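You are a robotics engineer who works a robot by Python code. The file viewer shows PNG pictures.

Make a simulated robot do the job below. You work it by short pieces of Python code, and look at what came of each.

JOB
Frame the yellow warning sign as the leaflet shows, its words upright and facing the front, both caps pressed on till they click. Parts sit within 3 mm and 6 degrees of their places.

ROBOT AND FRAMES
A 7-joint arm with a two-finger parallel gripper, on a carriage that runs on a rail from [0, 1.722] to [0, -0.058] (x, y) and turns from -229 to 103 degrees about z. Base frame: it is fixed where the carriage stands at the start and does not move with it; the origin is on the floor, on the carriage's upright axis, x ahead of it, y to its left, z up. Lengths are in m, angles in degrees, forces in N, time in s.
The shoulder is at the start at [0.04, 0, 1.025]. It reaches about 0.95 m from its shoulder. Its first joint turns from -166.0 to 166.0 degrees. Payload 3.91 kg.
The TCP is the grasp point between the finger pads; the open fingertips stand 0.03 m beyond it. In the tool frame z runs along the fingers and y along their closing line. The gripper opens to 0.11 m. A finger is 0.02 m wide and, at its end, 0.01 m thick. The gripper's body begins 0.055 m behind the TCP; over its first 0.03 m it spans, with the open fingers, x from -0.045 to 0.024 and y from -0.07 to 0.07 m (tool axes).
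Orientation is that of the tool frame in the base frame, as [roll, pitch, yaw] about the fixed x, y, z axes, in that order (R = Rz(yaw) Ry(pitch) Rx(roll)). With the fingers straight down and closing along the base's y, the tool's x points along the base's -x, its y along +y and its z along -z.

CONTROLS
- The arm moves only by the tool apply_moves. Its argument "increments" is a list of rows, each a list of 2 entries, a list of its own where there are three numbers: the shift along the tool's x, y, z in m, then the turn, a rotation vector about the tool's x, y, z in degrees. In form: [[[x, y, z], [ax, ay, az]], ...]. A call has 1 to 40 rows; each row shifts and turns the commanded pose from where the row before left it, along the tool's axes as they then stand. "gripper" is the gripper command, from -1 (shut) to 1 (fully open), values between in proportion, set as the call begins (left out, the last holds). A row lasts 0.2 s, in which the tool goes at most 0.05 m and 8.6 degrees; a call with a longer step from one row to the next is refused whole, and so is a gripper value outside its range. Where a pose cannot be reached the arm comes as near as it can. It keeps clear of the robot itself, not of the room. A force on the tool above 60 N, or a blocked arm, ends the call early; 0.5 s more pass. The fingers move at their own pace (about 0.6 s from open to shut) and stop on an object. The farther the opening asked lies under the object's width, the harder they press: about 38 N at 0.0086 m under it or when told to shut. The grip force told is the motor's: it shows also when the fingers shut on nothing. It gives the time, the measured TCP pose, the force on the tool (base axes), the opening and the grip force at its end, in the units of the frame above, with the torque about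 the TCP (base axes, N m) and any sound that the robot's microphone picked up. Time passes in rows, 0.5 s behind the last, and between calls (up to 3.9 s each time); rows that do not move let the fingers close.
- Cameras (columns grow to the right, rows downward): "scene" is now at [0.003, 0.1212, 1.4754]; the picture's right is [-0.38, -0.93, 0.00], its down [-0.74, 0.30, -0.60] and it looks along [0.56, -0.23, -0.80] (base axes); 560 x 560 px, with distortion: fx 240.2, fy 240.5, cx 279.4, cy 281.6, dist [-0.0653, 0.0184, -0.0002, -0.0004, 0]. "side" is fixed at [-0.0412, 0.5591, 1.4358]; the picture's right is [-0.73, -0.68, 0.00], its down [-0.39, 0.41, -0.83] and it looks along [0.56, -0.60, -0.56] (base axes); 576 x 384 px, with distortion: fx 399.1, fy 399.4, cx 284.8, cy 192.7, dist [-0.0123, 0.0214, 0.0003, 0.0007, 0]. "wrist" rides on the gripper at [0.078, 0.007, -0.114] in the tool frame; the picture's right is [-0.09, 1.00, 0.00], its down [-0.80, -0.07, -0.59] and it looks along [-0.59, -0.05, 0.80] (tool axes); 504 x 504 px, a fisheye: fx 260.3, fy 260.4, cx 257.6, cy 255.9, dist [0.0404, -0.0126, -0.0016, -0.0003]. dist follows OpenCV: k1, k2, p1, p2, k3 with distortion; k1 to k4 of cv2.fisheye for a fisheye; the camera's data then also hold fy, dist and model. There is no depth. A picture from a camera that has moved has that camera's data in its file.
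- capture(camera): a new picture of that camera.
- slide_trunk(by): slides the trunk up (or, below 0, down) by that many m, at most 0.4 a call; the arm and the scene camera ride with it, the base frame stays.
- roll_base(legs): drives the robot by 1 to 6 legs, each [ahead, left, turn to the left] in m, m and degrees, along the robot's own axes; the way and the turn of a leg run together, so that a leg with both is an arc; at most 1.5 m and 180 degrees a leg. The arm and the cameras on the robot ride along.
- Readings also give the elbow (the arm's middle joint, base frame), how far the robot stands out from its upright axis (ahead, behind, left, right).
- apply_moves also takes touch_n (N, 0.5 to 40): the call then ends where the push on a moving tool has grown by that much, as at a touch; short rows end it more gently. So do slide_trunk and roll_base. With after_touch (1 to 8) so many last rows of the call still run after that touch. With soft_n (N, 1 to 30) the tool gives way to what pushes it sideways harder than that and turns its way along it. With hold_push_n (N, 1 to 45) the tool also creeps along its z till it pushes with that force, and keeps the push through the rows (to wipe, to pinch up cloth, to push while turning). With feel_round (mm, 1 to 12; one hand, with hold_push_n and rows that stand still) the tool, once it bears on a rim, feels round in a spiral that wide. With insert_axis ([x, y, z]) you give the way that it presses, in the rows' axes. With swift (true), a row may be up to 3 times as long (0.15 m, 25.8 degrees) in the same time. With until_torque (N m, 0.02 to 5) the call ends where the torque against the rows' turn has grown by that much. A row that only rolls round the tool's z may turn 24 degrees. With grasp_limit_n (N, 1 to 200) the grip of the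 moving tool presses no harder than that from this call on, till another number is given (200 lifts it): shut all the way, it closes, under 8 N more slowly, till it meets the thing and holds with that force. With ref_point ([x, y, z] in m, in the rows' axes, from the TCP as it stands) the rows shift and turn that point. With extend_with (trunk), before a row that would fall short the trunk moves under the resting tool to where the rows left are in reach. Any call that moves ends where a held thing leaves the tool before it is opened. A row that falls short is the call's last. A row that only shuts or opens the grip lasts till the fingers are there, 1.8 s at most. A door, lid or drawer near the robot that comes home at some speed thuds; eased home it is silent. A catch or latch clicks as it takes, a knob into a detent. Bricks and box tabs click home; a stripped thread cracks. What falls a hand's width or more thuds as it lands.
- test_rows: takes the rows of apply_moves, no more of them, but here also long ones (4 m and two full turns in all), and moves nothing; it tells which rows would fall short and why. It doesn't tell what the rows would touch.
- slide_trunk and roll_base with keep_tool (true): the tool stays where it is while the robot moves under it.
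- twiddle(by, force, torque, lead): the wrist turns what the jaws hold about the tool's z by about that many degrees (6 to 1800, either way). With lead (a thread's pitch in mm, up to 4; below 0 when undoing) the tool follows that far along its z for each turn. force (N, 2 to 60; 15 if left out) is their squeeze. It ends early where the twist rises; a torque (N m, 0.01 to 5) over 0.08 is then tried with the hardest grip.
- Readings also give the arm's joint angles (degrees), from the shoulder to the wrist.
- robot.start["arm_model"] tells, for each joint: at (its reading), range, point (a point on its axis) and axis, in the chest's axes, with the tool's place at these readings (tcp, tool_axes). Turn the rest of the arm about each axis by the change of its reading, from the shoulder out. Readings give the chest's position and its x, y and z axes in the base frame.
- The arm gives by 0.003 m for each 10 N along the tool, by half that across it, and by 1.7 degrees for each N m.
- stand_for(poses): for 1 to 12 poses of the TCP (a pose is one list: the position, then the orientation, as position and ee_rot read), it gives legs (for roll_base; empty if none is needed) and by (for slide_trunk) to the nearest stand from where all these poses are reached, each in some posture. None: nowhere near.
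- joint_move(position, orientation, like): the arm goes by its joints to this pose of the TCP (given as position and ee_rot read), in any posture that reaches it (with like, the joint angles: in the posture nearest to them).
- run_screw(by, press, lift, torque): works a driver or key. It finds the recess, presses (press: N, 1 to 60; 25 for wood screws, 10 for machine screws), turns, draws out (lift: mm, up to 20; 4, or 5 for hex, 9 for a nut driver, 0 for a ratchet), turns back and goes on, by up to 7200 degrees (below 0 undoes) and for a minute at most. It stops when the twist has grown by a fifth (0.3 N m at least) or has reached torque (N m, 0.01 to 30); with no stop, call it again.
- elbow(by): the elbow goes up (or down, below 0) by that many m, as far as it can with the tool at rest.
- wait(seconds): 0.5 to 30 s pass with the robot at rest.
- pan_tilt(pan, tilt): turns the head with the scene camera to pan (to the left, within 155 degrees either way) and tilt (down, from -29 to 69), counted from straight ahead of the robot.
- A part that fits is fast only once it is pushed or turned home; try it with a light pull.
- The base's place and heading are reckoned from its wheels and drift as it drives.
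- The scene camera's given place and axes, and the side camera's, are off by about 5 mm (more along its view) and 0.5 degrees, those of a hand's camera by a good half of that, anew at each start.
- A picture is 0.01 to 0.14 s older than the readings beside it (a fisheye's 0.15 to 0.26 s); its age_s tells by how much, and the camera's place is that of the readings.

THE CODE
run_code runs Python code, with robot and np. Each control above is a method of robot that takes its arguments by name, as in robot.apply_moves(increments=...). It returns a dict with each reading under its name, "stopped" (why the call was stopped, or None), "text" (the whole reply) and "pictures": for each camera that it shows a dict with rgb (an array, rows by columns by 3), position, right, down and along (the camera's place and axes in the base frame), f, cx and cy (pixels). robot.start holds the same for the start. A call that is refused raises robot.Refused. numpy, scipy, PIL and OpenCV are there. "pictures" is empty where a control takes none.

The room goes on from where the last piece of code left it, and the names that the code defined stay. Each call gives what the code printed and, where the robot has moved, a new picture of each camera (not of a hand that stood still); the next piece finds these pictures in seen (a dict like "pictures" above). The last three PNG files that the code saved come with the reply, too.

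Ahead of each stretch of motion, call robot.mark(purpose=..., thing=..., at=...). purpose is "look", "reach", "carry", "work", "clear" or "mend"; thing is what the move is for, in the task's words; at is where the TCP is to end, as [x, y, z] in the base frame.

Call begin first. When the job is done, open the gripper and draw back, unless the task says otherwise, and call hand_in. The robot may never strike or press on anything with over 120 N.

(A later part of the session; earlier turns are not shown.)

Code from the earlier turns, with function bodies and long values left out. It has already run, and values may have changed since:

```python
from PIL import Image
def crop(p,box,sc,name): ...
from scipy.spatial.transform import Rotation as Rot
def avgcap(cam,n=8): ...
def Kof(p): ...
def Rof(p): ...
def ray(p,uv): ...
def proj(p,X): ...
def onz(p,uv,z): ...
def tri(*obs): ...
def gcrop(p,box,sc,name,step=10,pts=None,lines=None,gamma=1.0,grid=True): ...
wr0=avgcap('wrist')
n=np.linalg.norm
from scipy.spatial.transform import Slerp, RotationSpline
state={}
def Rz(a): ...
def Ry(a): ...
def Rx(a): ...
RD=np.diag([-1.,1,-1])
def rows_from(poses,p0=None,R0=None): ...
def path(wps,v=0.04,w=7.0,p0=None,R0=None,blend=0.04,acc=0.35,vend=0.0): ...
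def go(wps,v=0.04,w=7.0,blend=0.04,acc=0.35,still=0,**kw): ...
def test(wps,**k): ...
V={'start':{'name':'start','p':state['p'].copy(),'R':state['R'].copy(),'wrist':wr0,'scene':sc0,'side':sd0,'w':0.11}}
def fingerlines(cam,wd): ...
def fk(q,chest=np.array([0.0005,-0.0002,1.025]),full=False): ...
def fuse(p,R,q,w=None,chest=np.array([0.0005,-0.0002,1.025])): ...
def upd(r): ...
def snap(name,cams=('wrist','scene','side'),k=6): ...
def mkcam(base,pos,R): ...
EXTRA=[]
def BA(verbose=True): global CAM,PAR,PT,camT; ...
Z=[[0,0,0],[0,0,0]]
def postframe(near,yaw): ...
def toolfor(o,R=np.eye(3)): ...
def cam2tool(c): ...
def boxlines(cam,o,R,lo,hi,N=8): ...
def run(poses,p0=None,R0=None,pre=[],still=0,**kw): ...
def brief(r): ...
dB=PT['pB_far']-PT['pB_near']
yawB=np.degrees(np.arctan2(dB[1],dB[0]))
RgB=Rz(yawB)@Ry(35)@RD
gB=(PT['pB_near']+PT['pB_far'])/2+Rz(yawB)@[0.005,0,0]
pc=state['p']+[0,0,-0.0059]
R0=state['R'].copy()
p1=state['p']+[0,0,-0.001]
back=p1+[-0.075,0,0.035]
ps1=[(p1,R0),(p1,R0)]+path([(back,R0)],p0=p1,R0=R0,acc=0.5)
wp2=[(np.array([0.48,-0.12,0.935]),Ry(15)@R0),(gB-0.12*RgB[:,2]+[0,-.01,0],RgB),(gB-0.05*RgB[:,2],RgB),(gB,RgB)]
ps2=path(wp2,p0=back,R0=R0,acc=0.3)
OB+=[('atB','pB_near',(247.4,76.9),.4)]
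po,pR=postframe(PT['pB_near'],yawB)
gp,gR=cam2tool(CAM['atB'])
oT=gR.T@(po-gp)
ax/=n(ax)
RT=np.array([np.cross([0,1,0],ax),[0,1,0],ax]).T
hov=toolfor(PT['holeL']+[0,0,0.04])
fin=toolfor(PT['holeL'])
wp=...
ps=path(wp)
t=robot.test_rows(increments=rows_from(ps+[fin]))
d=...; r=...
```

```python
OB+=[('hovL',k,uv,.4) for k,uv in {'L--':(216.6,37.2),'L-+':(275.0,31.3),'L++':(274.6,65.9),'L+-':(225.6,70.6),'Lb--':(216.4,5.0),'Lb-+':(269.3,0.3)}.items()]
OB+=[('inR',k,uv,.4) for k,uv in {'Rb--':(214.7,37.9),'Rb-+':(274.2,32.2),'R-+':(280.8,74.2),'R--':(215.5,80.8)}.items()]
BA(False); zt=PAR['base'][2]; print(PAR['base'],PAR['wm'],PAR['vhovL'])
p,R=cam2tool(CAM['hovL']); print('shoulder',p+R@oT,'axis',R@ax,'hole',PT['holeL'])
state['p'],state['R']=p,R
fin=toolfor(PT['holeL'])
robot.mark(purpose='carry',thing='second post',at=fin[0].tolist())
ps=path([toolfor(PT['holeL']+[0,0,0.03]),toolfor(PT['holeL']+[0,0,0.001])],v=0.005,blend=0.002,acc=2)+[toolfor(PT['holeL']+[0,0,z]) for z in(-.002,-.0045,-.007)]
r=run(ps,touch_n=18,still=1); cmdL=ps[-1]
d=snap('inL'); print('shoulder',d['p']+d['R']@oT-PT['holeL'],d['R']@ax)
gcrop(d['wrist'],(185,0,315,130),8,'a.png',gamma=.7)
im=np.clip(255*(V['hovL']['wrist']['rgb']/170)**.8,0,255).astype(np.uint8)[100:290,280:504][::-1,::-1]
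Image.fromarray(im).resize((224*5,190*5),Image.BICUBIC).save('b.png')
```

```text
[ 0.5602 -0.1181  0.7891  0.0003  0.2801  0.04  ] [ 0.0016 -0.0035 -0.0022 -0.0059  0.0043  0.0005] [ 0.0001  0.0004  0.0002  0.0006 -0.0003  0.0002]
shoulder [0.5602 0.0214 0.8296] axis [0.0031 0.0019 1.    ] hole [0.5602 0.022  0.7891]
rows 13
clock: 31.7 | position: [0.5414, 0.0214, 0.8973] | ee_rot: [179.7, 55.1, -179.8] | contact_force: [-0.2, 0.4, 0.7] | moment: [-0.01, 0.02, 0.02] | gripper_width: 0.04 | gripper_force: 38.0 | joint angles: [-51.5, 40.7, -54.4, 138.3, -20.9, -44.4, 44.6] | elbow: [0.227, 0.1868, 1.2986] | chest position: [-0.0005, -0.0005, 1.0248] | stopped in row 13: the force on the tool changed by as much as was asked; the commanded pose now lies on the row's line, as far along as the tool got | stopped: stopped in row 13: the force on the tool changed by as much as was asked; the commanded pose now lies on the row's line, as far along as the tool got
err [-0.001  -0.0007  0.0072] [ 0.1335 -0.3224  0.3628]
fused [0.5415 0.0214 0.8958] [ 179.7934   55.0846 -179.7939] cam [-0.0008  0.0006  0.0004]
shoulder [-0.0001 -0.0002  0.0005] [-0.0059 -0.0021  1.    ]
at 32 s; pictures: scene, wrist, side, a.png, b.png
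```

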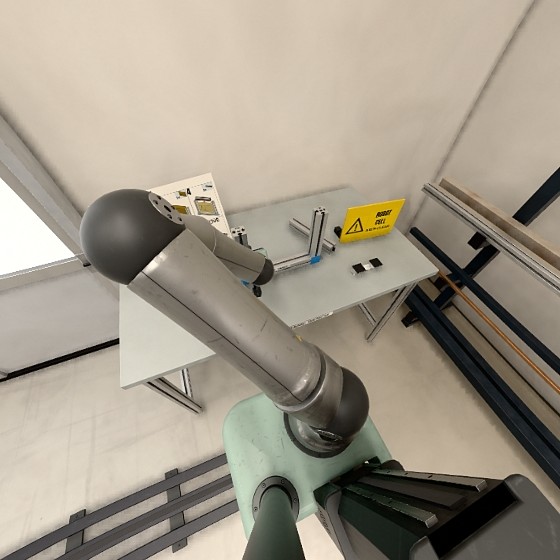

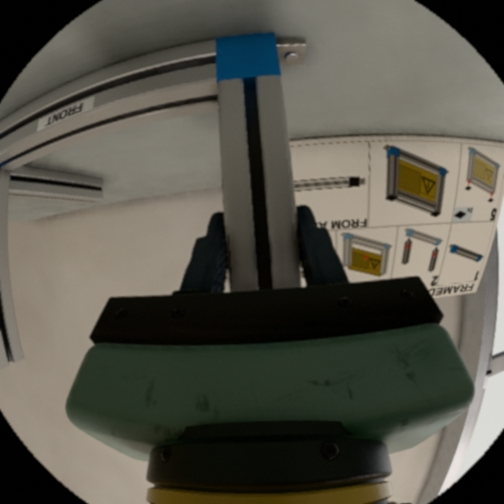

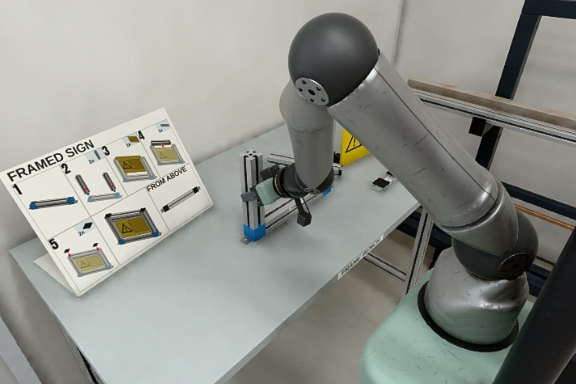

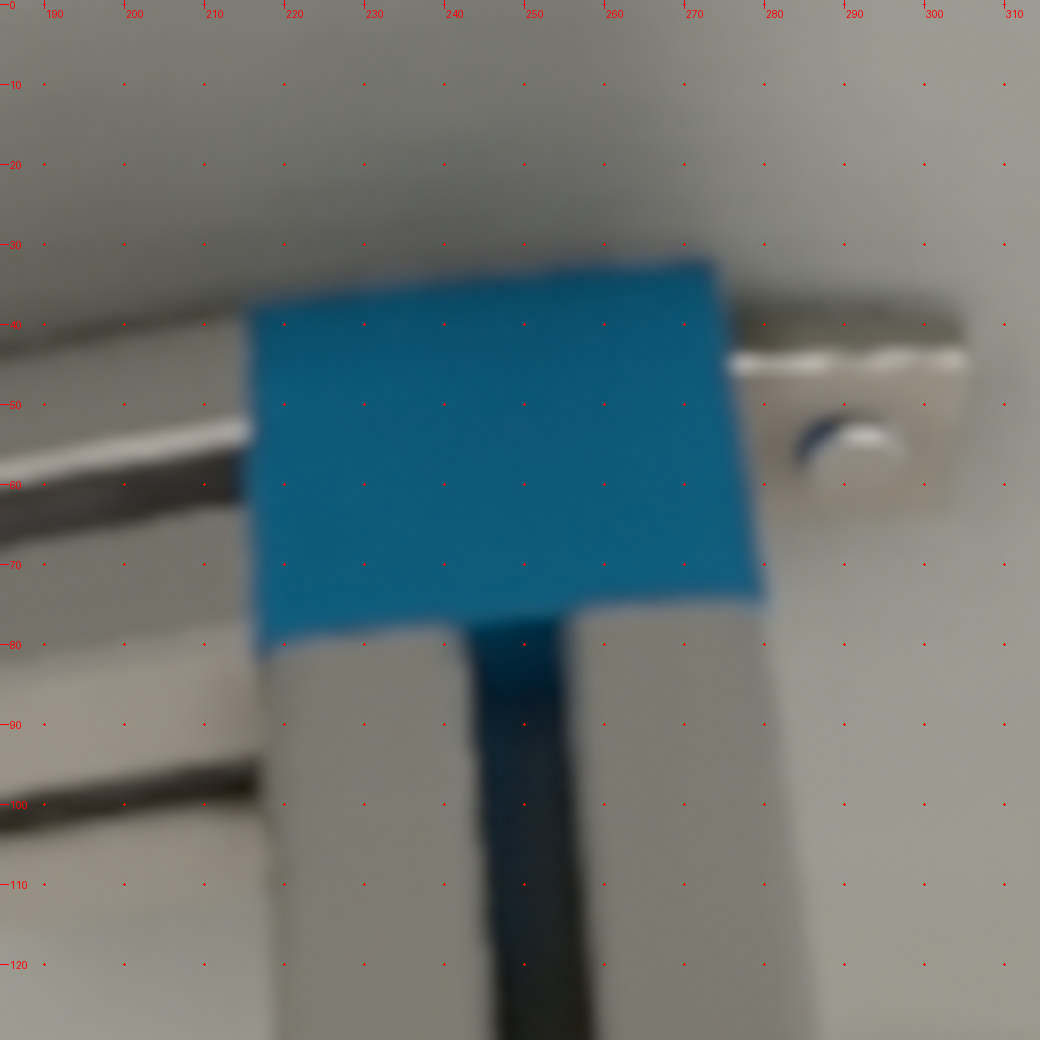

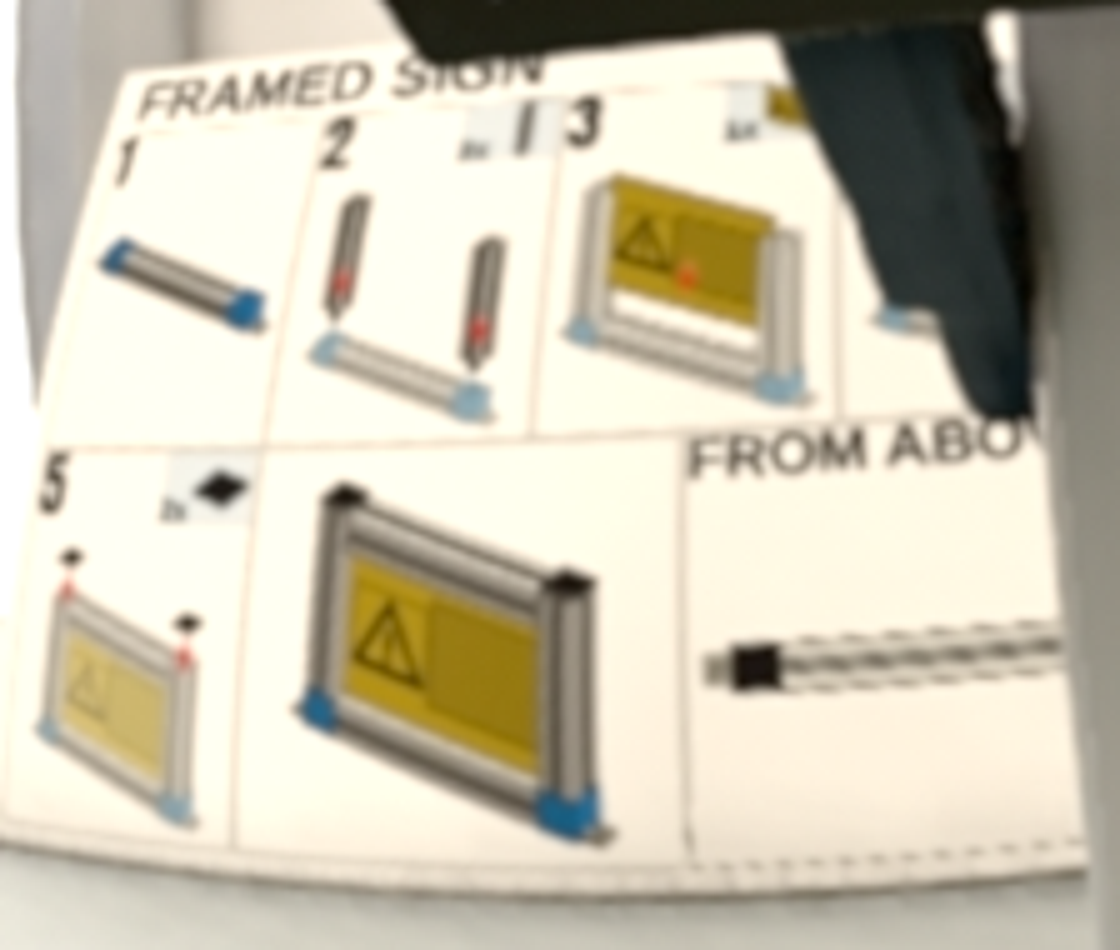

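```python
gcrop(V['hovR']['wrist'],(0,70,135,280),5.5,'a.png',gamma=.7)
gcrop(V['atB']['scene'],(300,190,415,270),10,'b.png',gamma=.8)
gcrop(V['atB']['side'],(300,90,405,200),10,'c.png',gamma=.8)
```

```text
at 32 s; pictures: a.png, b.png, c.png
```

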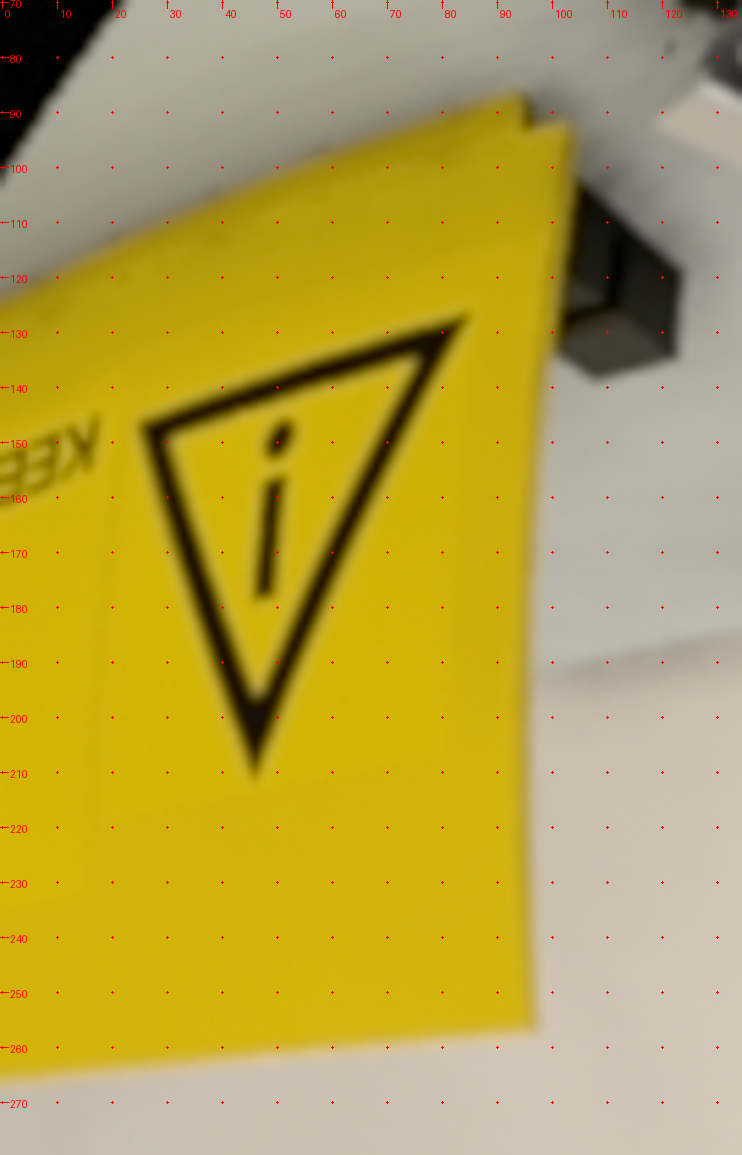

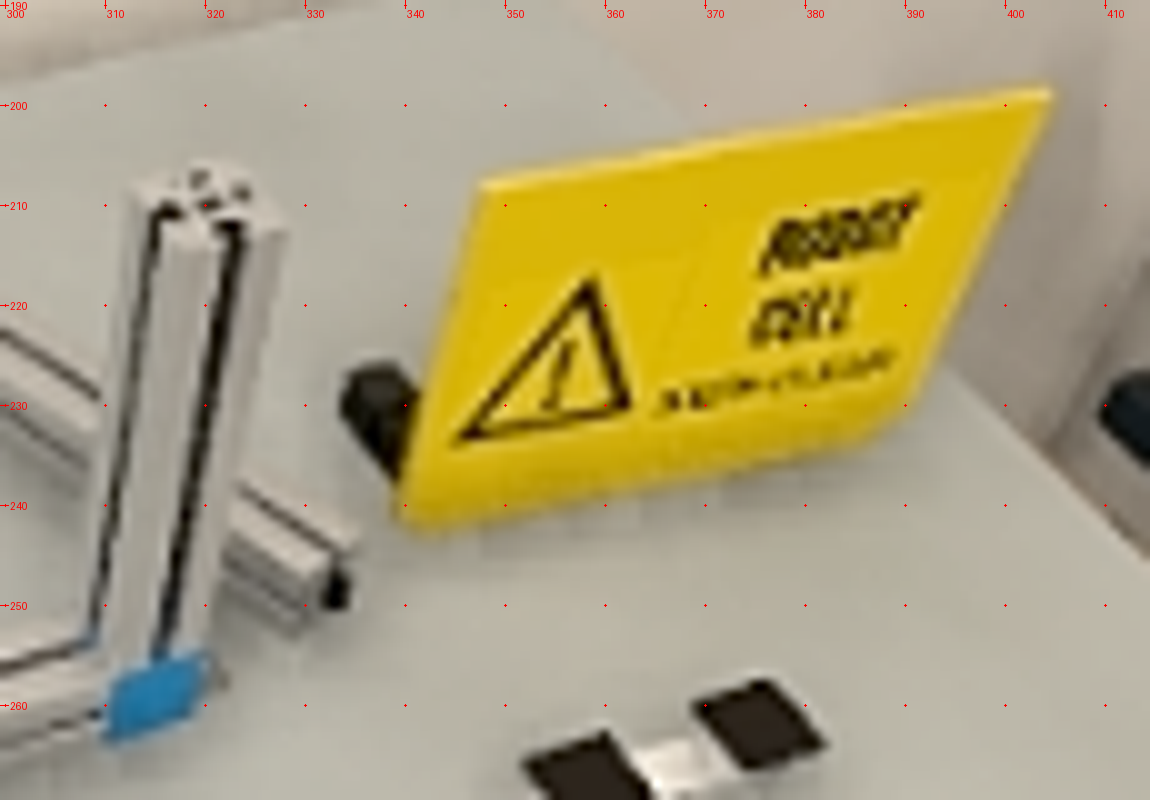

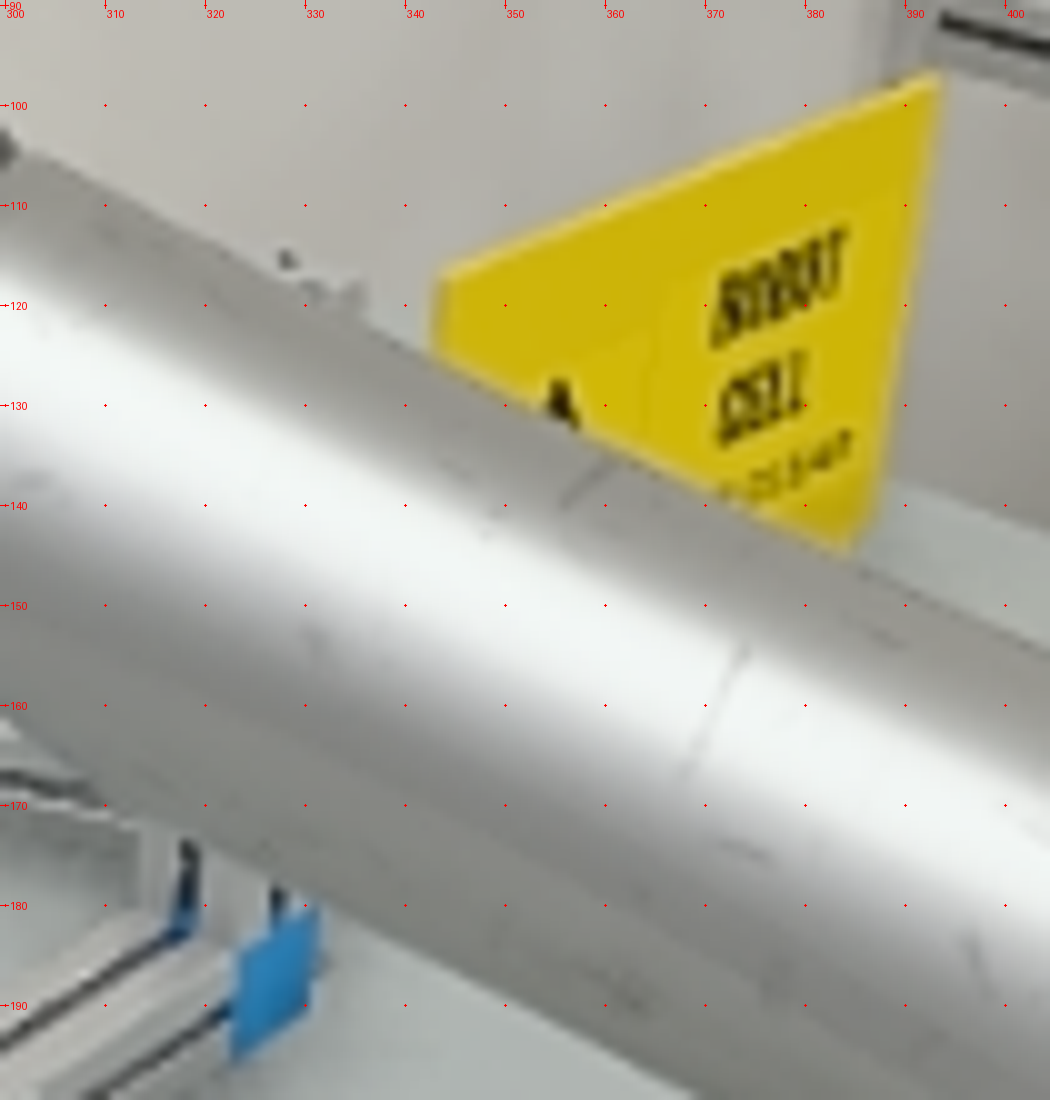

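```python
so={'hovR':{'tA':(46.0,211.0),'tL':(85.0,126.6),'tR':(24.8,146.6),'signTL':(97.3,256.8),'sBL':(94.0,85.8),'sN':(104.0,91.5),'railN':(130.2,82.0)},
'inR':{'tA':(46.8,250.6),'tL':(81.3,163.1),'tR':(20.6,181.1),'signTL':(102.4,300.6),'sBL':(89.5,117.3),'sN':(99.5,123.7),'railN':(126.3,121.5)},
'overbase':{'tA':(2.6,270.9),'tL':(52.4,243.4),'tR':(18.2,242.1),'signTL':(5.5,303.0),'sBL':(71.4,228.5)},
'scene':{'tA':(358.8,216.6),'tL':(344.3,234.0),'tR':(362.9,230.5)},'side':{'tA':(355.5,126.8),'tL':(344.6,152.8),'tR':(361.7,145.0)}}
for c,dd in so.items(): OB+=[(c,k,uv,.6) for k,uv in dd.items()]
BA(); zt=PAR['base'][2]
print('bottom edge',onz(CAM['hovR'],[(94,85.8),(60,96.5),(30,108.5),(0,123.8)],zt-.04),onz(CAM['overbase'],[(71.4,228.5),(40,228.4),(0,229)],zt-.04),onz(CAM['scene'],[(342,243),(386,233.8)],zt-.04),onz(CAM['side'],[(343.5,166.5),(384.5,145.8)],zt-.04),sep='\n')
print('rail',onz(CAM['hovR'],[(130.2,82.0),(170,105.3),(216.5,132)],zt),onz(CAM['overbase'],[(83.3,216.9),(110,257),(138,291)],zt),onz(CAM['inR'],[(126.3,121.5),(218,162)],zt),sep='\n')
```

```text
cost 61.44716621959578 346
wm [ 0.0017 -0.0034 -0.0022 -0.0055  0.0035  0.0005] +- [0.0005 0.0003 0.0004 0.0017 0.0021 0.0013]
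scene [-0.0035 -0.0059 -0.0028 -0.0052  0.001   0.0041] +- [0.0031 0.0041 0.0031 0.0038 0.0044 0.003 ]
side [-0.0005 -0.0057  0.0008  0.0037  0.0035 -0.0026] +- [0.003  0.0019 0.0039 0.0026 0.0035 0.0021]
base [ 0.5602 -0.1181  0.789   0.0004  0.2802  0.04  ] +- [0.0005 0.0003 0.0004 0.0015 0.0004 0.0001]
fin [0.0094 0.0009 0.0295] +- [0.0002 0.0003 0.0008]
vatB [ 0.0002 -0.0001 -0.0002 -0.     -0.0002  0.0001] +- [0.0004 0.0004 0.0004 0.0013 0.0013 0.0013]
vgripA [-0.0005  0.0002 -0.0005  0.0022  0.0002 -0.0005] +- [0.0004 0.0003 0.0004 0.0018 0.0012 0.0011]
vhovL [ 0.0001  0.0004  0.0002  0.0006 -0.0002  0.0002] +- [0.0004 0.0003 0.0004 0.0013 0.0013 0.0013]
vhovR [-0.0002  0.0001 -0.0004  0.0007  0.0003  0.    ] +- [0.0003 0.0003 0.0004 0.0012 0.0013 0.0012]
vinR [ 0.0001 -0.0002  0.0002 -0.0003  0.0003  0.    ] +- [0.0003 0.0003 0.0003 0.0012 0.0013 0.0012]
voverbase [-0.0004  0.0001 -0.0001 -0.      0.0007  0.0001] +- [0.0003 0.0003 0.0003 0.0011 0.0013 0.0011]
vpreA [ 0.0007 -0.0004  0.0008 -0.0013 -0.0003  0.0009] +- [0.0004 0.0003 0.0005 0.0015 0.0013 0.0011]
vstart [ 0.0001 -0.0001  0.0001 -0.0002 -0.0006 -0.0001] +- [0.0004 0.0004 0.0004 0.0013 0.0013 0.0013]
pcap1 [ 0.4407 -0.3983  0.7662] +- [0.0009 0.0013 0.0014]
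pcap2 [ 0.4406 -0.4786  0.7661] +- [0.001  0.0015 0.0015]
ppA_far [0.6425 0.1908 0.7891] +- [0.0018 0.0013 0.0008]
ppA_near [0.4448 0.1704 0.7889] +- [0.0007 0.0004 0.0006]
ppA_nearL [0.4433 0.1882 0.7894] +- [0.0007 0.0005 0.0007]
ppA_nearR [0.4464 0.1524 0.7887] +- [0.0007 0.0005 0.0007]
ppB_far [0.5957 0.3014 0.788 ] +- [0.0007 0.0008 0.001 ]
ppB_near [0.3955 0.305  0.7888] +- [0.0008 0.0005 0.0006]
ppB_nearL [0.3957 0.3229 0.7891] +- [0.001  0.0007 0.0007]
ppB_nearR [0.3957 0.2856 0.7893] +- [0.001  0.0007 0.0007]
prailF [ 0.7876 -0.2679  0.789 ] +- [0.003  0.0027 0.0008]
prailN [ 0.5673 -0.3541  0.7889] +- [0.001  0.0008 0.0007]
psBL [ 0.5972 -0.4178  0.7513] +- [0.0018 0.0018 0.0017]
psN [ 0.6014 -0.4064  0.7602] +- [0.0054 0.0042 0.0042]
pscrewL [0.5598 0.0539 0.7548] +- [0.001  0.0013 0.0019]
psignTL [ 0.6048 -0.4078  0.9288] +- [0.001  0.001  0.0006]
psignTR [ 0.575  -0.6564  0.9311] +- [0.0043 0.0071 0.0038]
ptA [ 0.5931 -0.465   0.8789] +- [0.0013 0.0017 0.0008]
ptL [ 0.5975 -0.422   0.7998] +- [0.0015 0.0015 0.0011]
ptR [ 0.5876 -0.506   0.8013] +- [0.0016 0.0024 0.0013]
[('scene', 'pA_far', [-0.4, -0.9]), ('side', 'pA_far', [-0.7, -0.7]), ('side', 'pB_far', [-1.5, -0.8]), ('side', 'pB_nearR', [0.9, 0.1]), ('overbase', 'pA_far', [-0.3, -1.4]), ('overbase', 'pA_nearR', [1.0, -0.3]), ('overbase', 'tA', [-1.0, 0.4]), ('preA', 'L++', [-0.3, -0.9])]
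bottom edge
[[ 0.599  -0.4199  0.749 ]
 [ 0.5936 -0.4649  0.749 ]
 [ 0.5886 -0.5125  0.749 ]
 [ 0.5841 -0.5731  0.749 ]]
[[ 0.5983 -0.4213  0.749 ]
 [ 0.5901 -0.4981  0.749 ]
 [ 0.577  -0.6276  0.749 ]]
[[ 0.5965 -0.4223  0.749 ]
 [ 0.5751 -0.6424  0.749 ]]
[[ 0.5953 -0.4208  0.749 ]
 [ 0.5725 -0.6422  0.749 ]]
rail
[[ 0.5672 -0.3542  0.789 ]
 [ 0.6161 -0.3362  0.789 ]
 [ 0.6893 -0.3047  0.789 ]]
[[ 0.5676 -0.3535  0.789 ]
 [ 0.6326 -0.3313  0.789 ]
 [ 0.6944 -0.305   0.789 ]]
[[ 0.5668 -0.3538  0.789 ]
 [ 0.6904 -0.3051  0.789 ]]
at 32 s; pictures: none, as the robot has not moved
```

```python
sy=-5.9; beta=25
RS0=Rx(-beta)@Rz(90)@RD   # grip of the sign when it stands along y
RS=Rz(sy)@RS0; print(RS)
topC=np.array([0.589,-0.534,0.929]); gS=topC+Rz(sy)@[0,0.005,-0.008]
preS=gS-0.065*RS[:,2]
p1=state['p'].copy();R0=state['R'].copy(); back=p1+[-0.075,0,0.04]
ps1=[(p1,R0),(p1,R0)]+path([(back,R0)],p0=p1,R0=R0,acc=0.5)
mid=Slerp([0,1],Rot.from_matrix([R0,RS]))
ps2=path([(np.array([0.48,-0.24,1.05]),mid(0.55).as_matrix()),(gS-0.13*RS[:,2],RS),(preS,RS)],p0=back,R0=R0,blend=0.08)
t=robot.test_rows(increments=rows_from(ps1+ps2+[(gS,RS),(gS+[0,0,.03],RS),(gS+[-.02,0.1,.26],RS),(np.array([.56,-.113,1.18]),RS0),(np.array([.56,-.113,0.95]),RS0)])); print(t['text'],len(ps1),len(ps2))
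if 'every row' in t['text']:
    robot.mark(purpose='clear',thing='second post',at=back.tolist())
    r=run(ps1,gripper=0.3)
    if r['stopped'] is None:
        robot.mark(purpose='reach',thing='yellow warning sign',at=gS.tolist())
        r=run(ps2,back,R0,still=2)
        d=snap('preS')
        gcrop(d['wrist'],(100,0,420,310),3.5,'a.png',step=20)
```

```text
[[-0.0932 -0.9947 -0.0434]
 [-0.9015  0.1028 -0.4204]
 [ 0.4226 -0.     -0.9063]]
would fall short: row 6, 7, 8, 9 (row 6: joint 4 at its end (1 is at the shoulder); short by 0.019 m and 0.0 degrees; another posture of the arm reaches the last pose; with extend_with the robot looks for a place from which the rows are in reach) 7 21
at 32 s; pictures: scene, wrist, side
```

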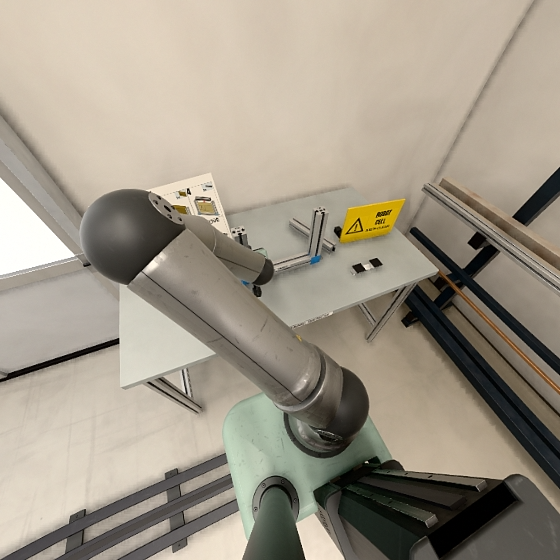

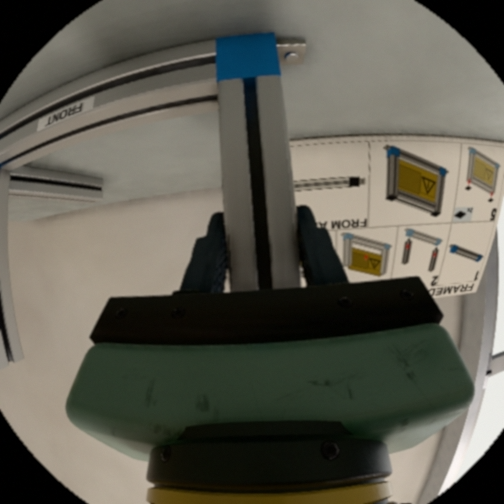

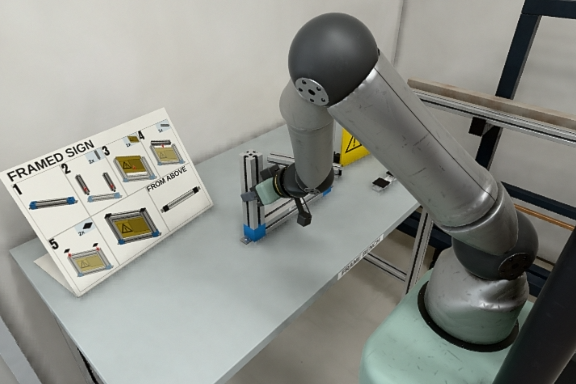

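```python
back=p1+[-0.04,0,0.135]; Rb=Ry(18)@R0
ps1=[(p1,R0),(p1,R0)]+path([(back,Rb)],p0=p1,R0=R0,acc=0.4)
mid=Slerp([0,1],Rot.from_matrix([Rb,RS]))
ps2=path([(np.array([0.52,-0.24,1.065]),mid(0.55).as_matrix()),(gS-0.13*RS[:,2],RS),(preS,RS)],p0=back,R0=Rb,blend=0.08)
t=robot.test_rows(increments=rows_from(ps1+ps2+[(gS,RS),(gS+[0,0,.03],RS),(gS+[-.02,0.1,.26],RS),(np.array([.56,-.113,1.18]),RS0),(np.array([.56,-.113,0.95]),RS0)])); print(t['text'],len(ps1),len(ps2))
if 'every row' in t['text']:
    robot.mark(purpose='clear',thing='second post',at=back.tolist())
    r=run(ps1,gripper=0.3)
    if r['stopped'] is None:
        robot.mark(purpose='reach',thing='yellow warning sign',at=gS.tolist())
        r=run(ps2,back,Rb,still=2)
        d=snap('preS')
        gcrop(d['wrist'],(100,0,420,310),3.5,'a.png',step=20)
```

```text
every row is in reach 9 19
rows 9
clock: 35.1 | position: [0.5037, 0.0221, 1.0302] | ee_rot: [-179.9, 37.0, -179.9] | contact_force: [-0.3, 0.2, -0.4] | moment: [0.02, -0.01, -0.01] | gripper_width: 0.0718 | gripper_force: 0.1 | joint angles: [-14.7, 1.3, -11.2, 130.3, -9.2, 11.6, 11.8] | elbow: [0.0849, 0.0011, 1.4071] | chest position: [-0.0005, -0.0005, 1.0249] | stopped: None
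err [ 0.0016  0.0002 -0.0009] [-0.2882  0.0648 -0.1916]
rows 21
clock: 39.6 | position: [0.5936, -0.5021, 0.979] | ee_rot: [180.0, -25.2, -96.0] | contact_force: [0.5, 0.4, -0.6] | mean force: [0.05, -0.07, 0.05] | moment: [0.0, 0.0, -0.03] | gripper_width: 0.0718 | gripper_force: 0.0 | joint angles: [30.8, 57.6, -14.9, 44.5, -9.7, 65.7, -118.4] | elbow: [0.3265, -0.1816, 1.1973] | chest position: [-0.0005, -0.0005, 1.0249] | stopped: None
err [ 0.001  -0.0002 -0.0002] [-0.1801  0.1009 -0.1481]
fused [ 0.5941 -0.5015  0.9797] [179.8679 -25.191  -95.9847] cam [-0.0013 -0.002  -0.0007]
at 40 s; pictures: scene, wrist, side, a.png
```

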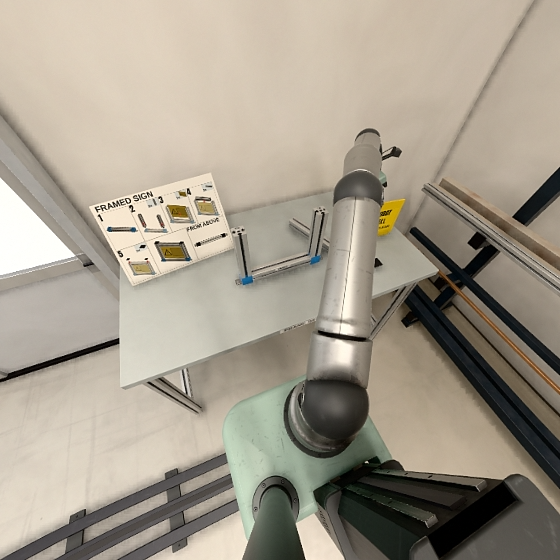

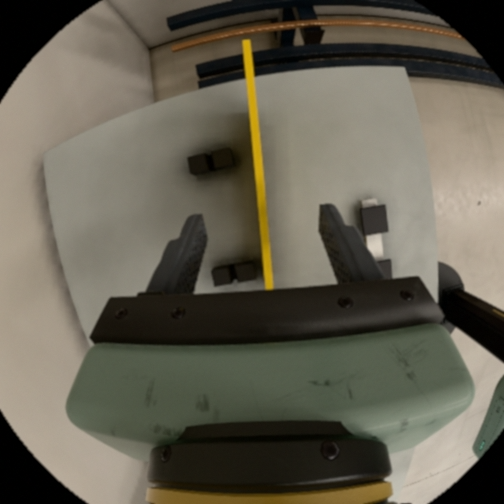

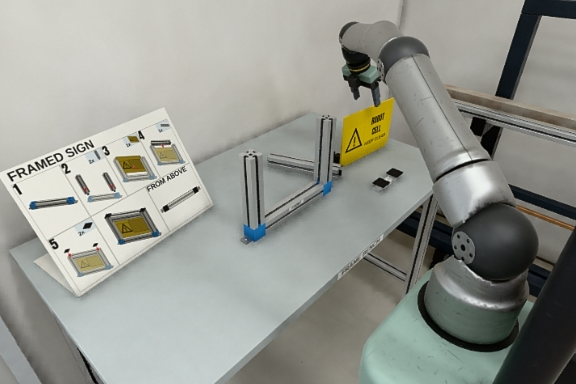

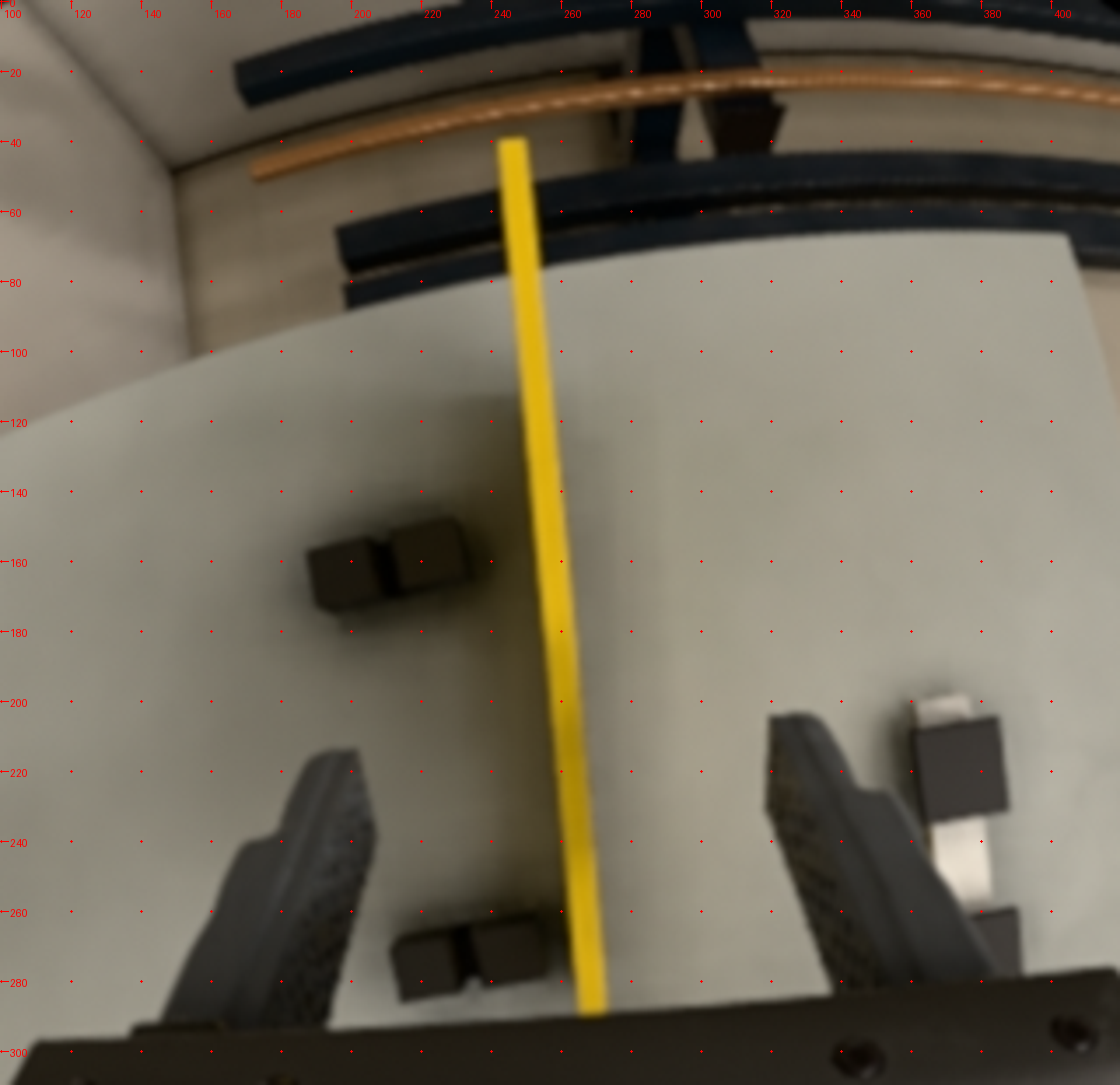

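```python
def stripe(p,rows,u0=225,u1=290):
    im=p['rgb']; out=[]
    for v in rows:
        s=im[v,u0:u1]; y=(s[:,0]+s[:,1])/2-s[:,2]; m=y.max(); k=y.argmax()
        lo=np.median(y[y<m/2]); th=(m+lo)/2
        a=k
        while y[a]>th:a-=1
        b=k
        while y[b]>th:b+=1
        ua=a+(th-y[a])/(y[a+1]-y[a]); ub=b-(th-y[b])/(y[b-1]-y[b]); out.append((u0+ua,u0+ub,v))
    return np.array(out)
d=V['preS']; w=d['wrist']
OB+=[('preS','signTR',(246.0,38.9),.4),('preS','cap2',(374.4,219.6),.5)]
EXTRA.append(lambda X,P:[(P['signTR'][2]-P['signTL'][2])/0.0003])
BA(False); print(PAR['vpreS'],PT['signTR'],PT['signTL'],PT['cap1'],PT['cap2'],PAR['wm'])
st=stripe(w,range(45,286,20)); c=CAM['preS']
A=onz(c,st[:,[0,2]],0.929);B=onz(c,st[:,[1,2]],0.929); M=(A+B)/2
print(np.c_[M,n(A-B,axis=1)]); k=np.polyfit(M[:,1],M[:,0],1); print(k,-np.degrees(np.arctan(k[0])),np.polyval(k,[-.534,-.408]))
print(n(PT['signTR']-PT['signTL']))
gcrop(d['side'],(225,100,350,250),7.5,'a.png',lines=sum([boxlines(CAM['side'],PT[h],np.eye(3),[-.02,-.02,0],[.02,.02,.2]) for h in('holeL','holeR')],[]))
gcrop(d['scene'],(220,195,340,295),9,'b.png',lines=sum([boxlines(CAM['scene'],PT[h],np.eye(3),[-.02,-.02,0],[.02,.02,.2]) for h in('holeL','holeR')],[]))
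gcrop(w,(340,185,410,290),9,'c.png',gamma=.6)
```

```text
[ 0.0001  0.     -0.      0.0001 -0.0002 -0.0002] [ 0.5774 -0.6603  0.9289] [ 0.6047 -0.4079  0.9289] [ 0.4405 -0.3984  0.7662] [ 0.4403 -0.4789  0.7662] [ 0.0017 -0.0034 -0.0023 -0.0052  0.0037  0.0009]
[[ 0.5783 -0.6539  0.929   0.0062]
 [ 0.5802 -0.6344  0.929   0.007 ]
 [ 0.5821 -0.6163  0.929   0.0055]
 [ 0.5837 -0.5995  0.929   0.0057]
 [ 0.5854 -0.5836  0.929   0.0061]
 [ 0.5869 -0.5683  0.929   0.0063]
 [ 0.5884 -0.5534  0.929   0.0063]
 [ 0.5897 -0.5388  0.929   0.0061]
 [ 0.5913 -0.5244  0.929   0.0061]
 [ 0.5926 -0.5098  0.929   0.0059]
 [ 0.594  -0.4951  0.929   0.0061]
 [ 0.5955 -0.48    0.929   0.0064]
 [ 0.5969 -0.4644  0.929   0.0058]]
[0.0983 0.6427] -5.615821316817971 [0.5902 0.6026]
0.2539191829774179
at 40 s; pictures: a.png, b.png, c.png
```

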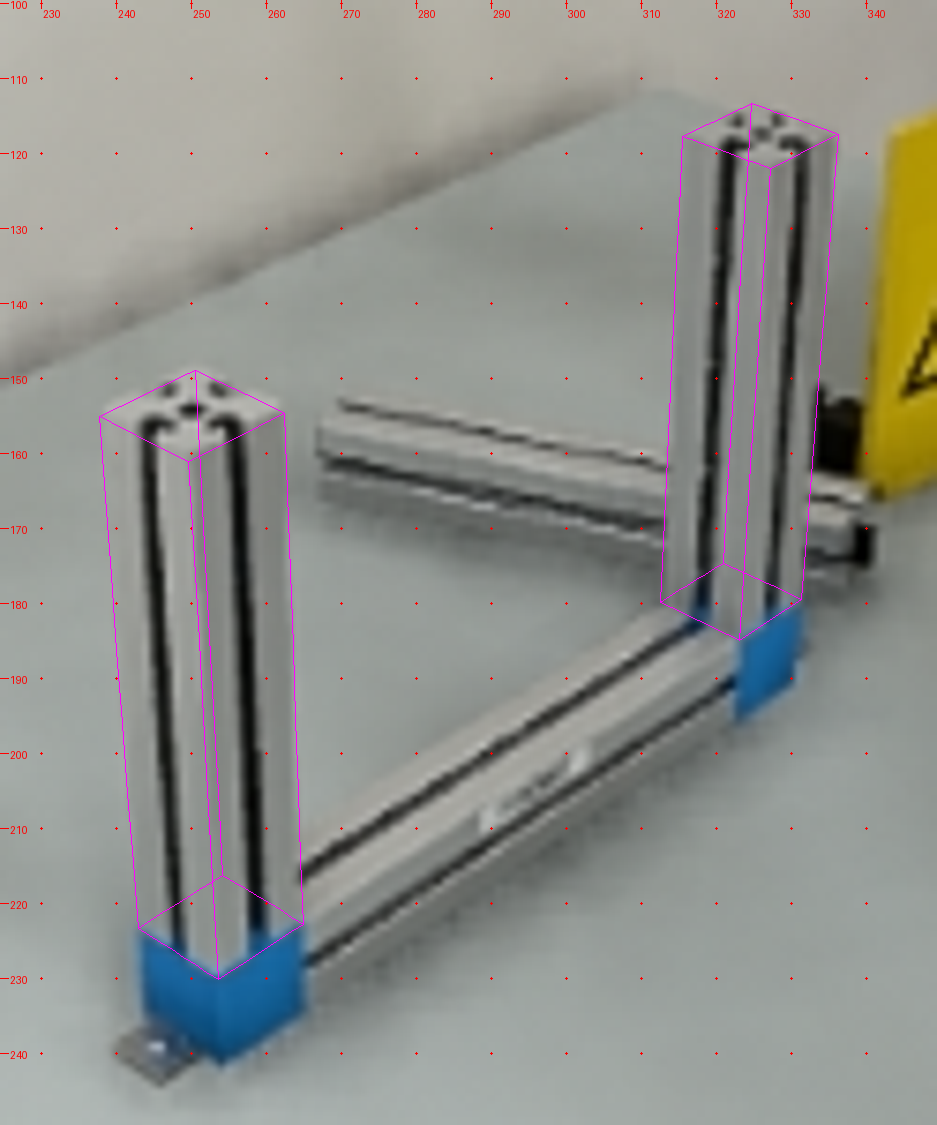

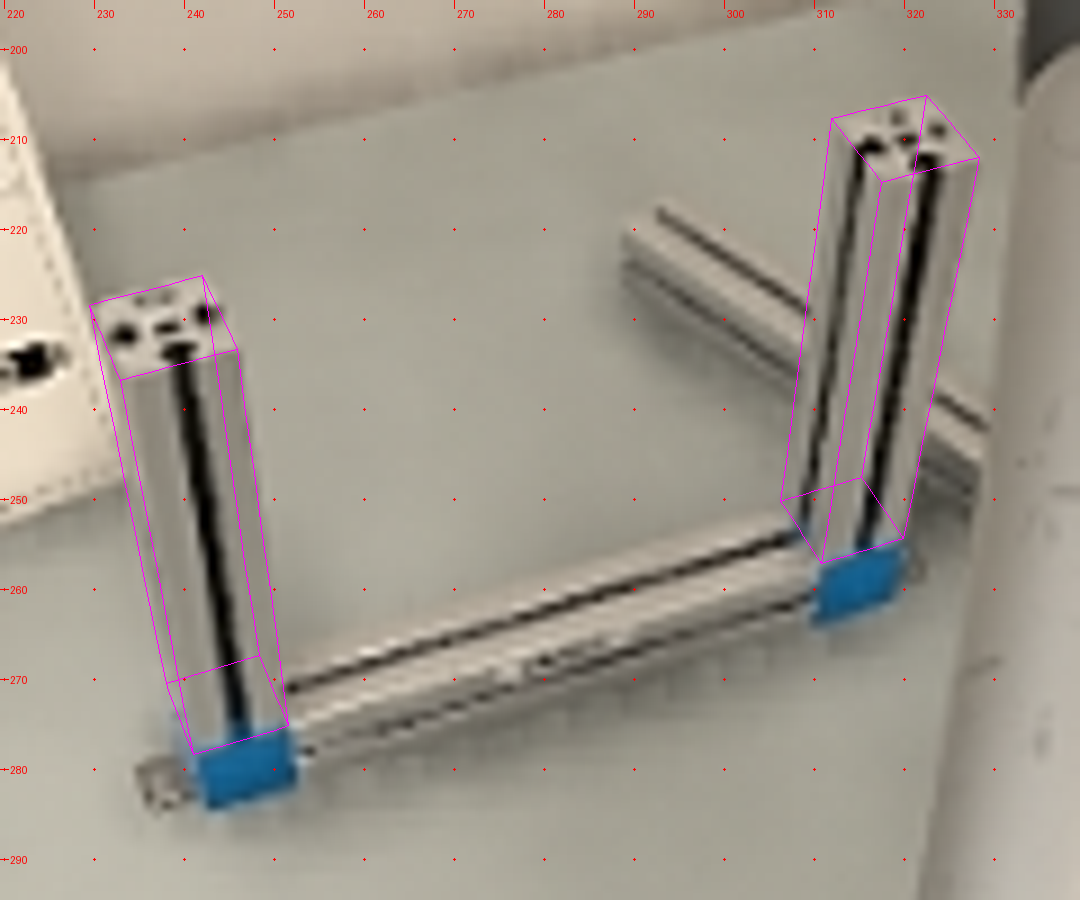

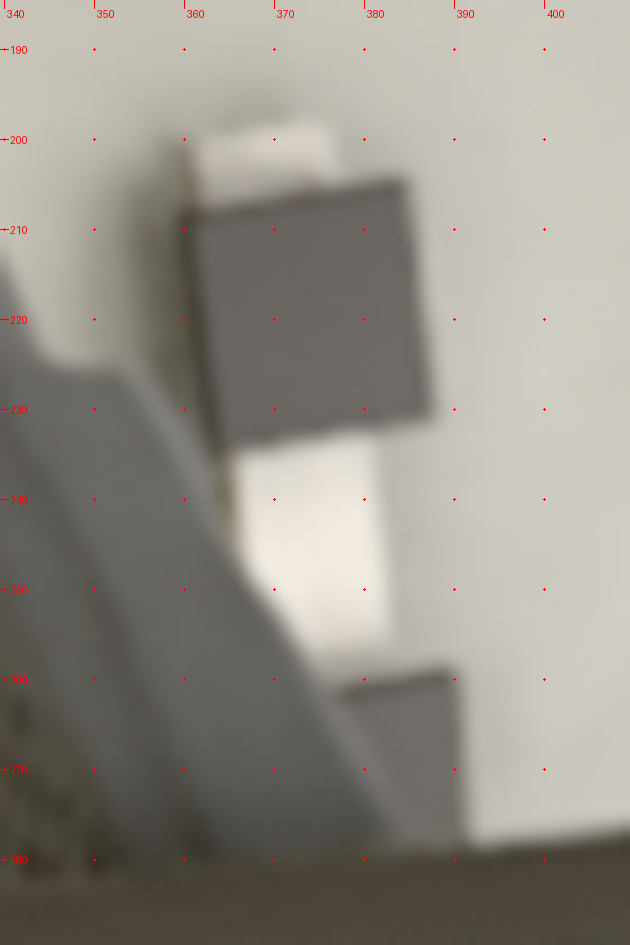

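```python
sy=-5.7; RS=Rz(sy)@RS0
topC=np.array([0.5901,-0.534,0.929]); gS=topC+Rz(sy)@[0,0.005,-0.008]
robot.mark(purpose='reach',thing='yellow warning sign',at=gS.tolist())
r=go([(gS,RS)],v=0.025,gripper=-0.5,still=2)
d=snap('atS')
st=stripe(d['wrist'],range(25,190,20)); c=mkcam(wr0,d['p']+d['R']@camT['position'],d['R']@Rof(camT))
A=onz(c,st[:,[0,2]],0.929);B=onz(c,st[:,[1,2]],0.929); M=((A+B)/2-d['p'])@d['R']; print(np.c_[M,n(A-B,axis=1)])
if r['stopped'] is None and np.abs(M[:,1]).max()<0.002:
    r=upd(robot.apply_moves(increments=[Z,Z],gripper=-1)); brief(r)
    d=snap('gripS')
gcrop(d['wrist'],(100,0,420,310),3.5,'a.png',step=20)
```

```text
rows 8
clock: 41.3 | position: [0.5926, -0.529, 0.9212] | ee_rot: [179.9, -25.3, -95.5] | contact_force: [0.1, 0.4, 0.1] | mean force: [-0.39, -0.07, -0.25] | moment: [0.01, 0.0, 0.01] | gripper_width: 0.0278 | gripper_force: 0.0 | joint angles: [33.4, 63.7, -14.1, 41.8, -9.6, 61.6, -119.1] | elbow: [0.333, -0.2043, 1.1637] | chest position: [-0.0005, -0.0005, 1.0249] | stopped: None
err [ 0.0009 -0.0003 -0.0001] [-0.2258  0.1013  0.1558]
fused [ 0.5918 -0.5294  0.921 ] [179.9123 -25.2378 -95.5377] cam [ 0.0001 -0.0009 -0.    ]
[[0.119  0.0013 0.0472 0.0063]
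 [0.1054 0.0013 0.0408 0.0061]
 [0.0932 0.0012 0.035  0.0067]
 [0.0818 0.0013 0.0297 0.0056]
 [0.0713 0.0013 0.0247 0.0057]
 [0.0613 0.0011 0.02   0.0059]
 [0.0517 0.0012 0.0155 0.0061]
 [0.0424 0.0011 0.0111 0.0061]
 [0.0332 0.0011 0.0068 0.0061]]
clock: 42.1 | position: [0.5902, -0.53, 0.9221] | ee_rot: [-179.9, -24.8, -95.6] | contact_force: [-0.1, 0.1, 0.8] | mean force: [0.24, 0.24, 0.3] | moment: [0.14, 0.0, 0.0] | gripper_width: 0.0057 | gripper_force: 37.7 | joint angles: [33.6, 63.5, -13.9, 42.0, -9.4, 61.7, -119.3] | elbow: [0.3308, -0.2038, 1.1632] | chest position: [-0.0005, -0.0005, 1.0249] | stopped: None
fused [ 0.59   -0.5292  0.9218] [179.9889 -24.7839 -95.5913] cam [-0.0012 -0.0005 -0.0011]
at 42 s; pictures: scene, wrist, side, a.png
```

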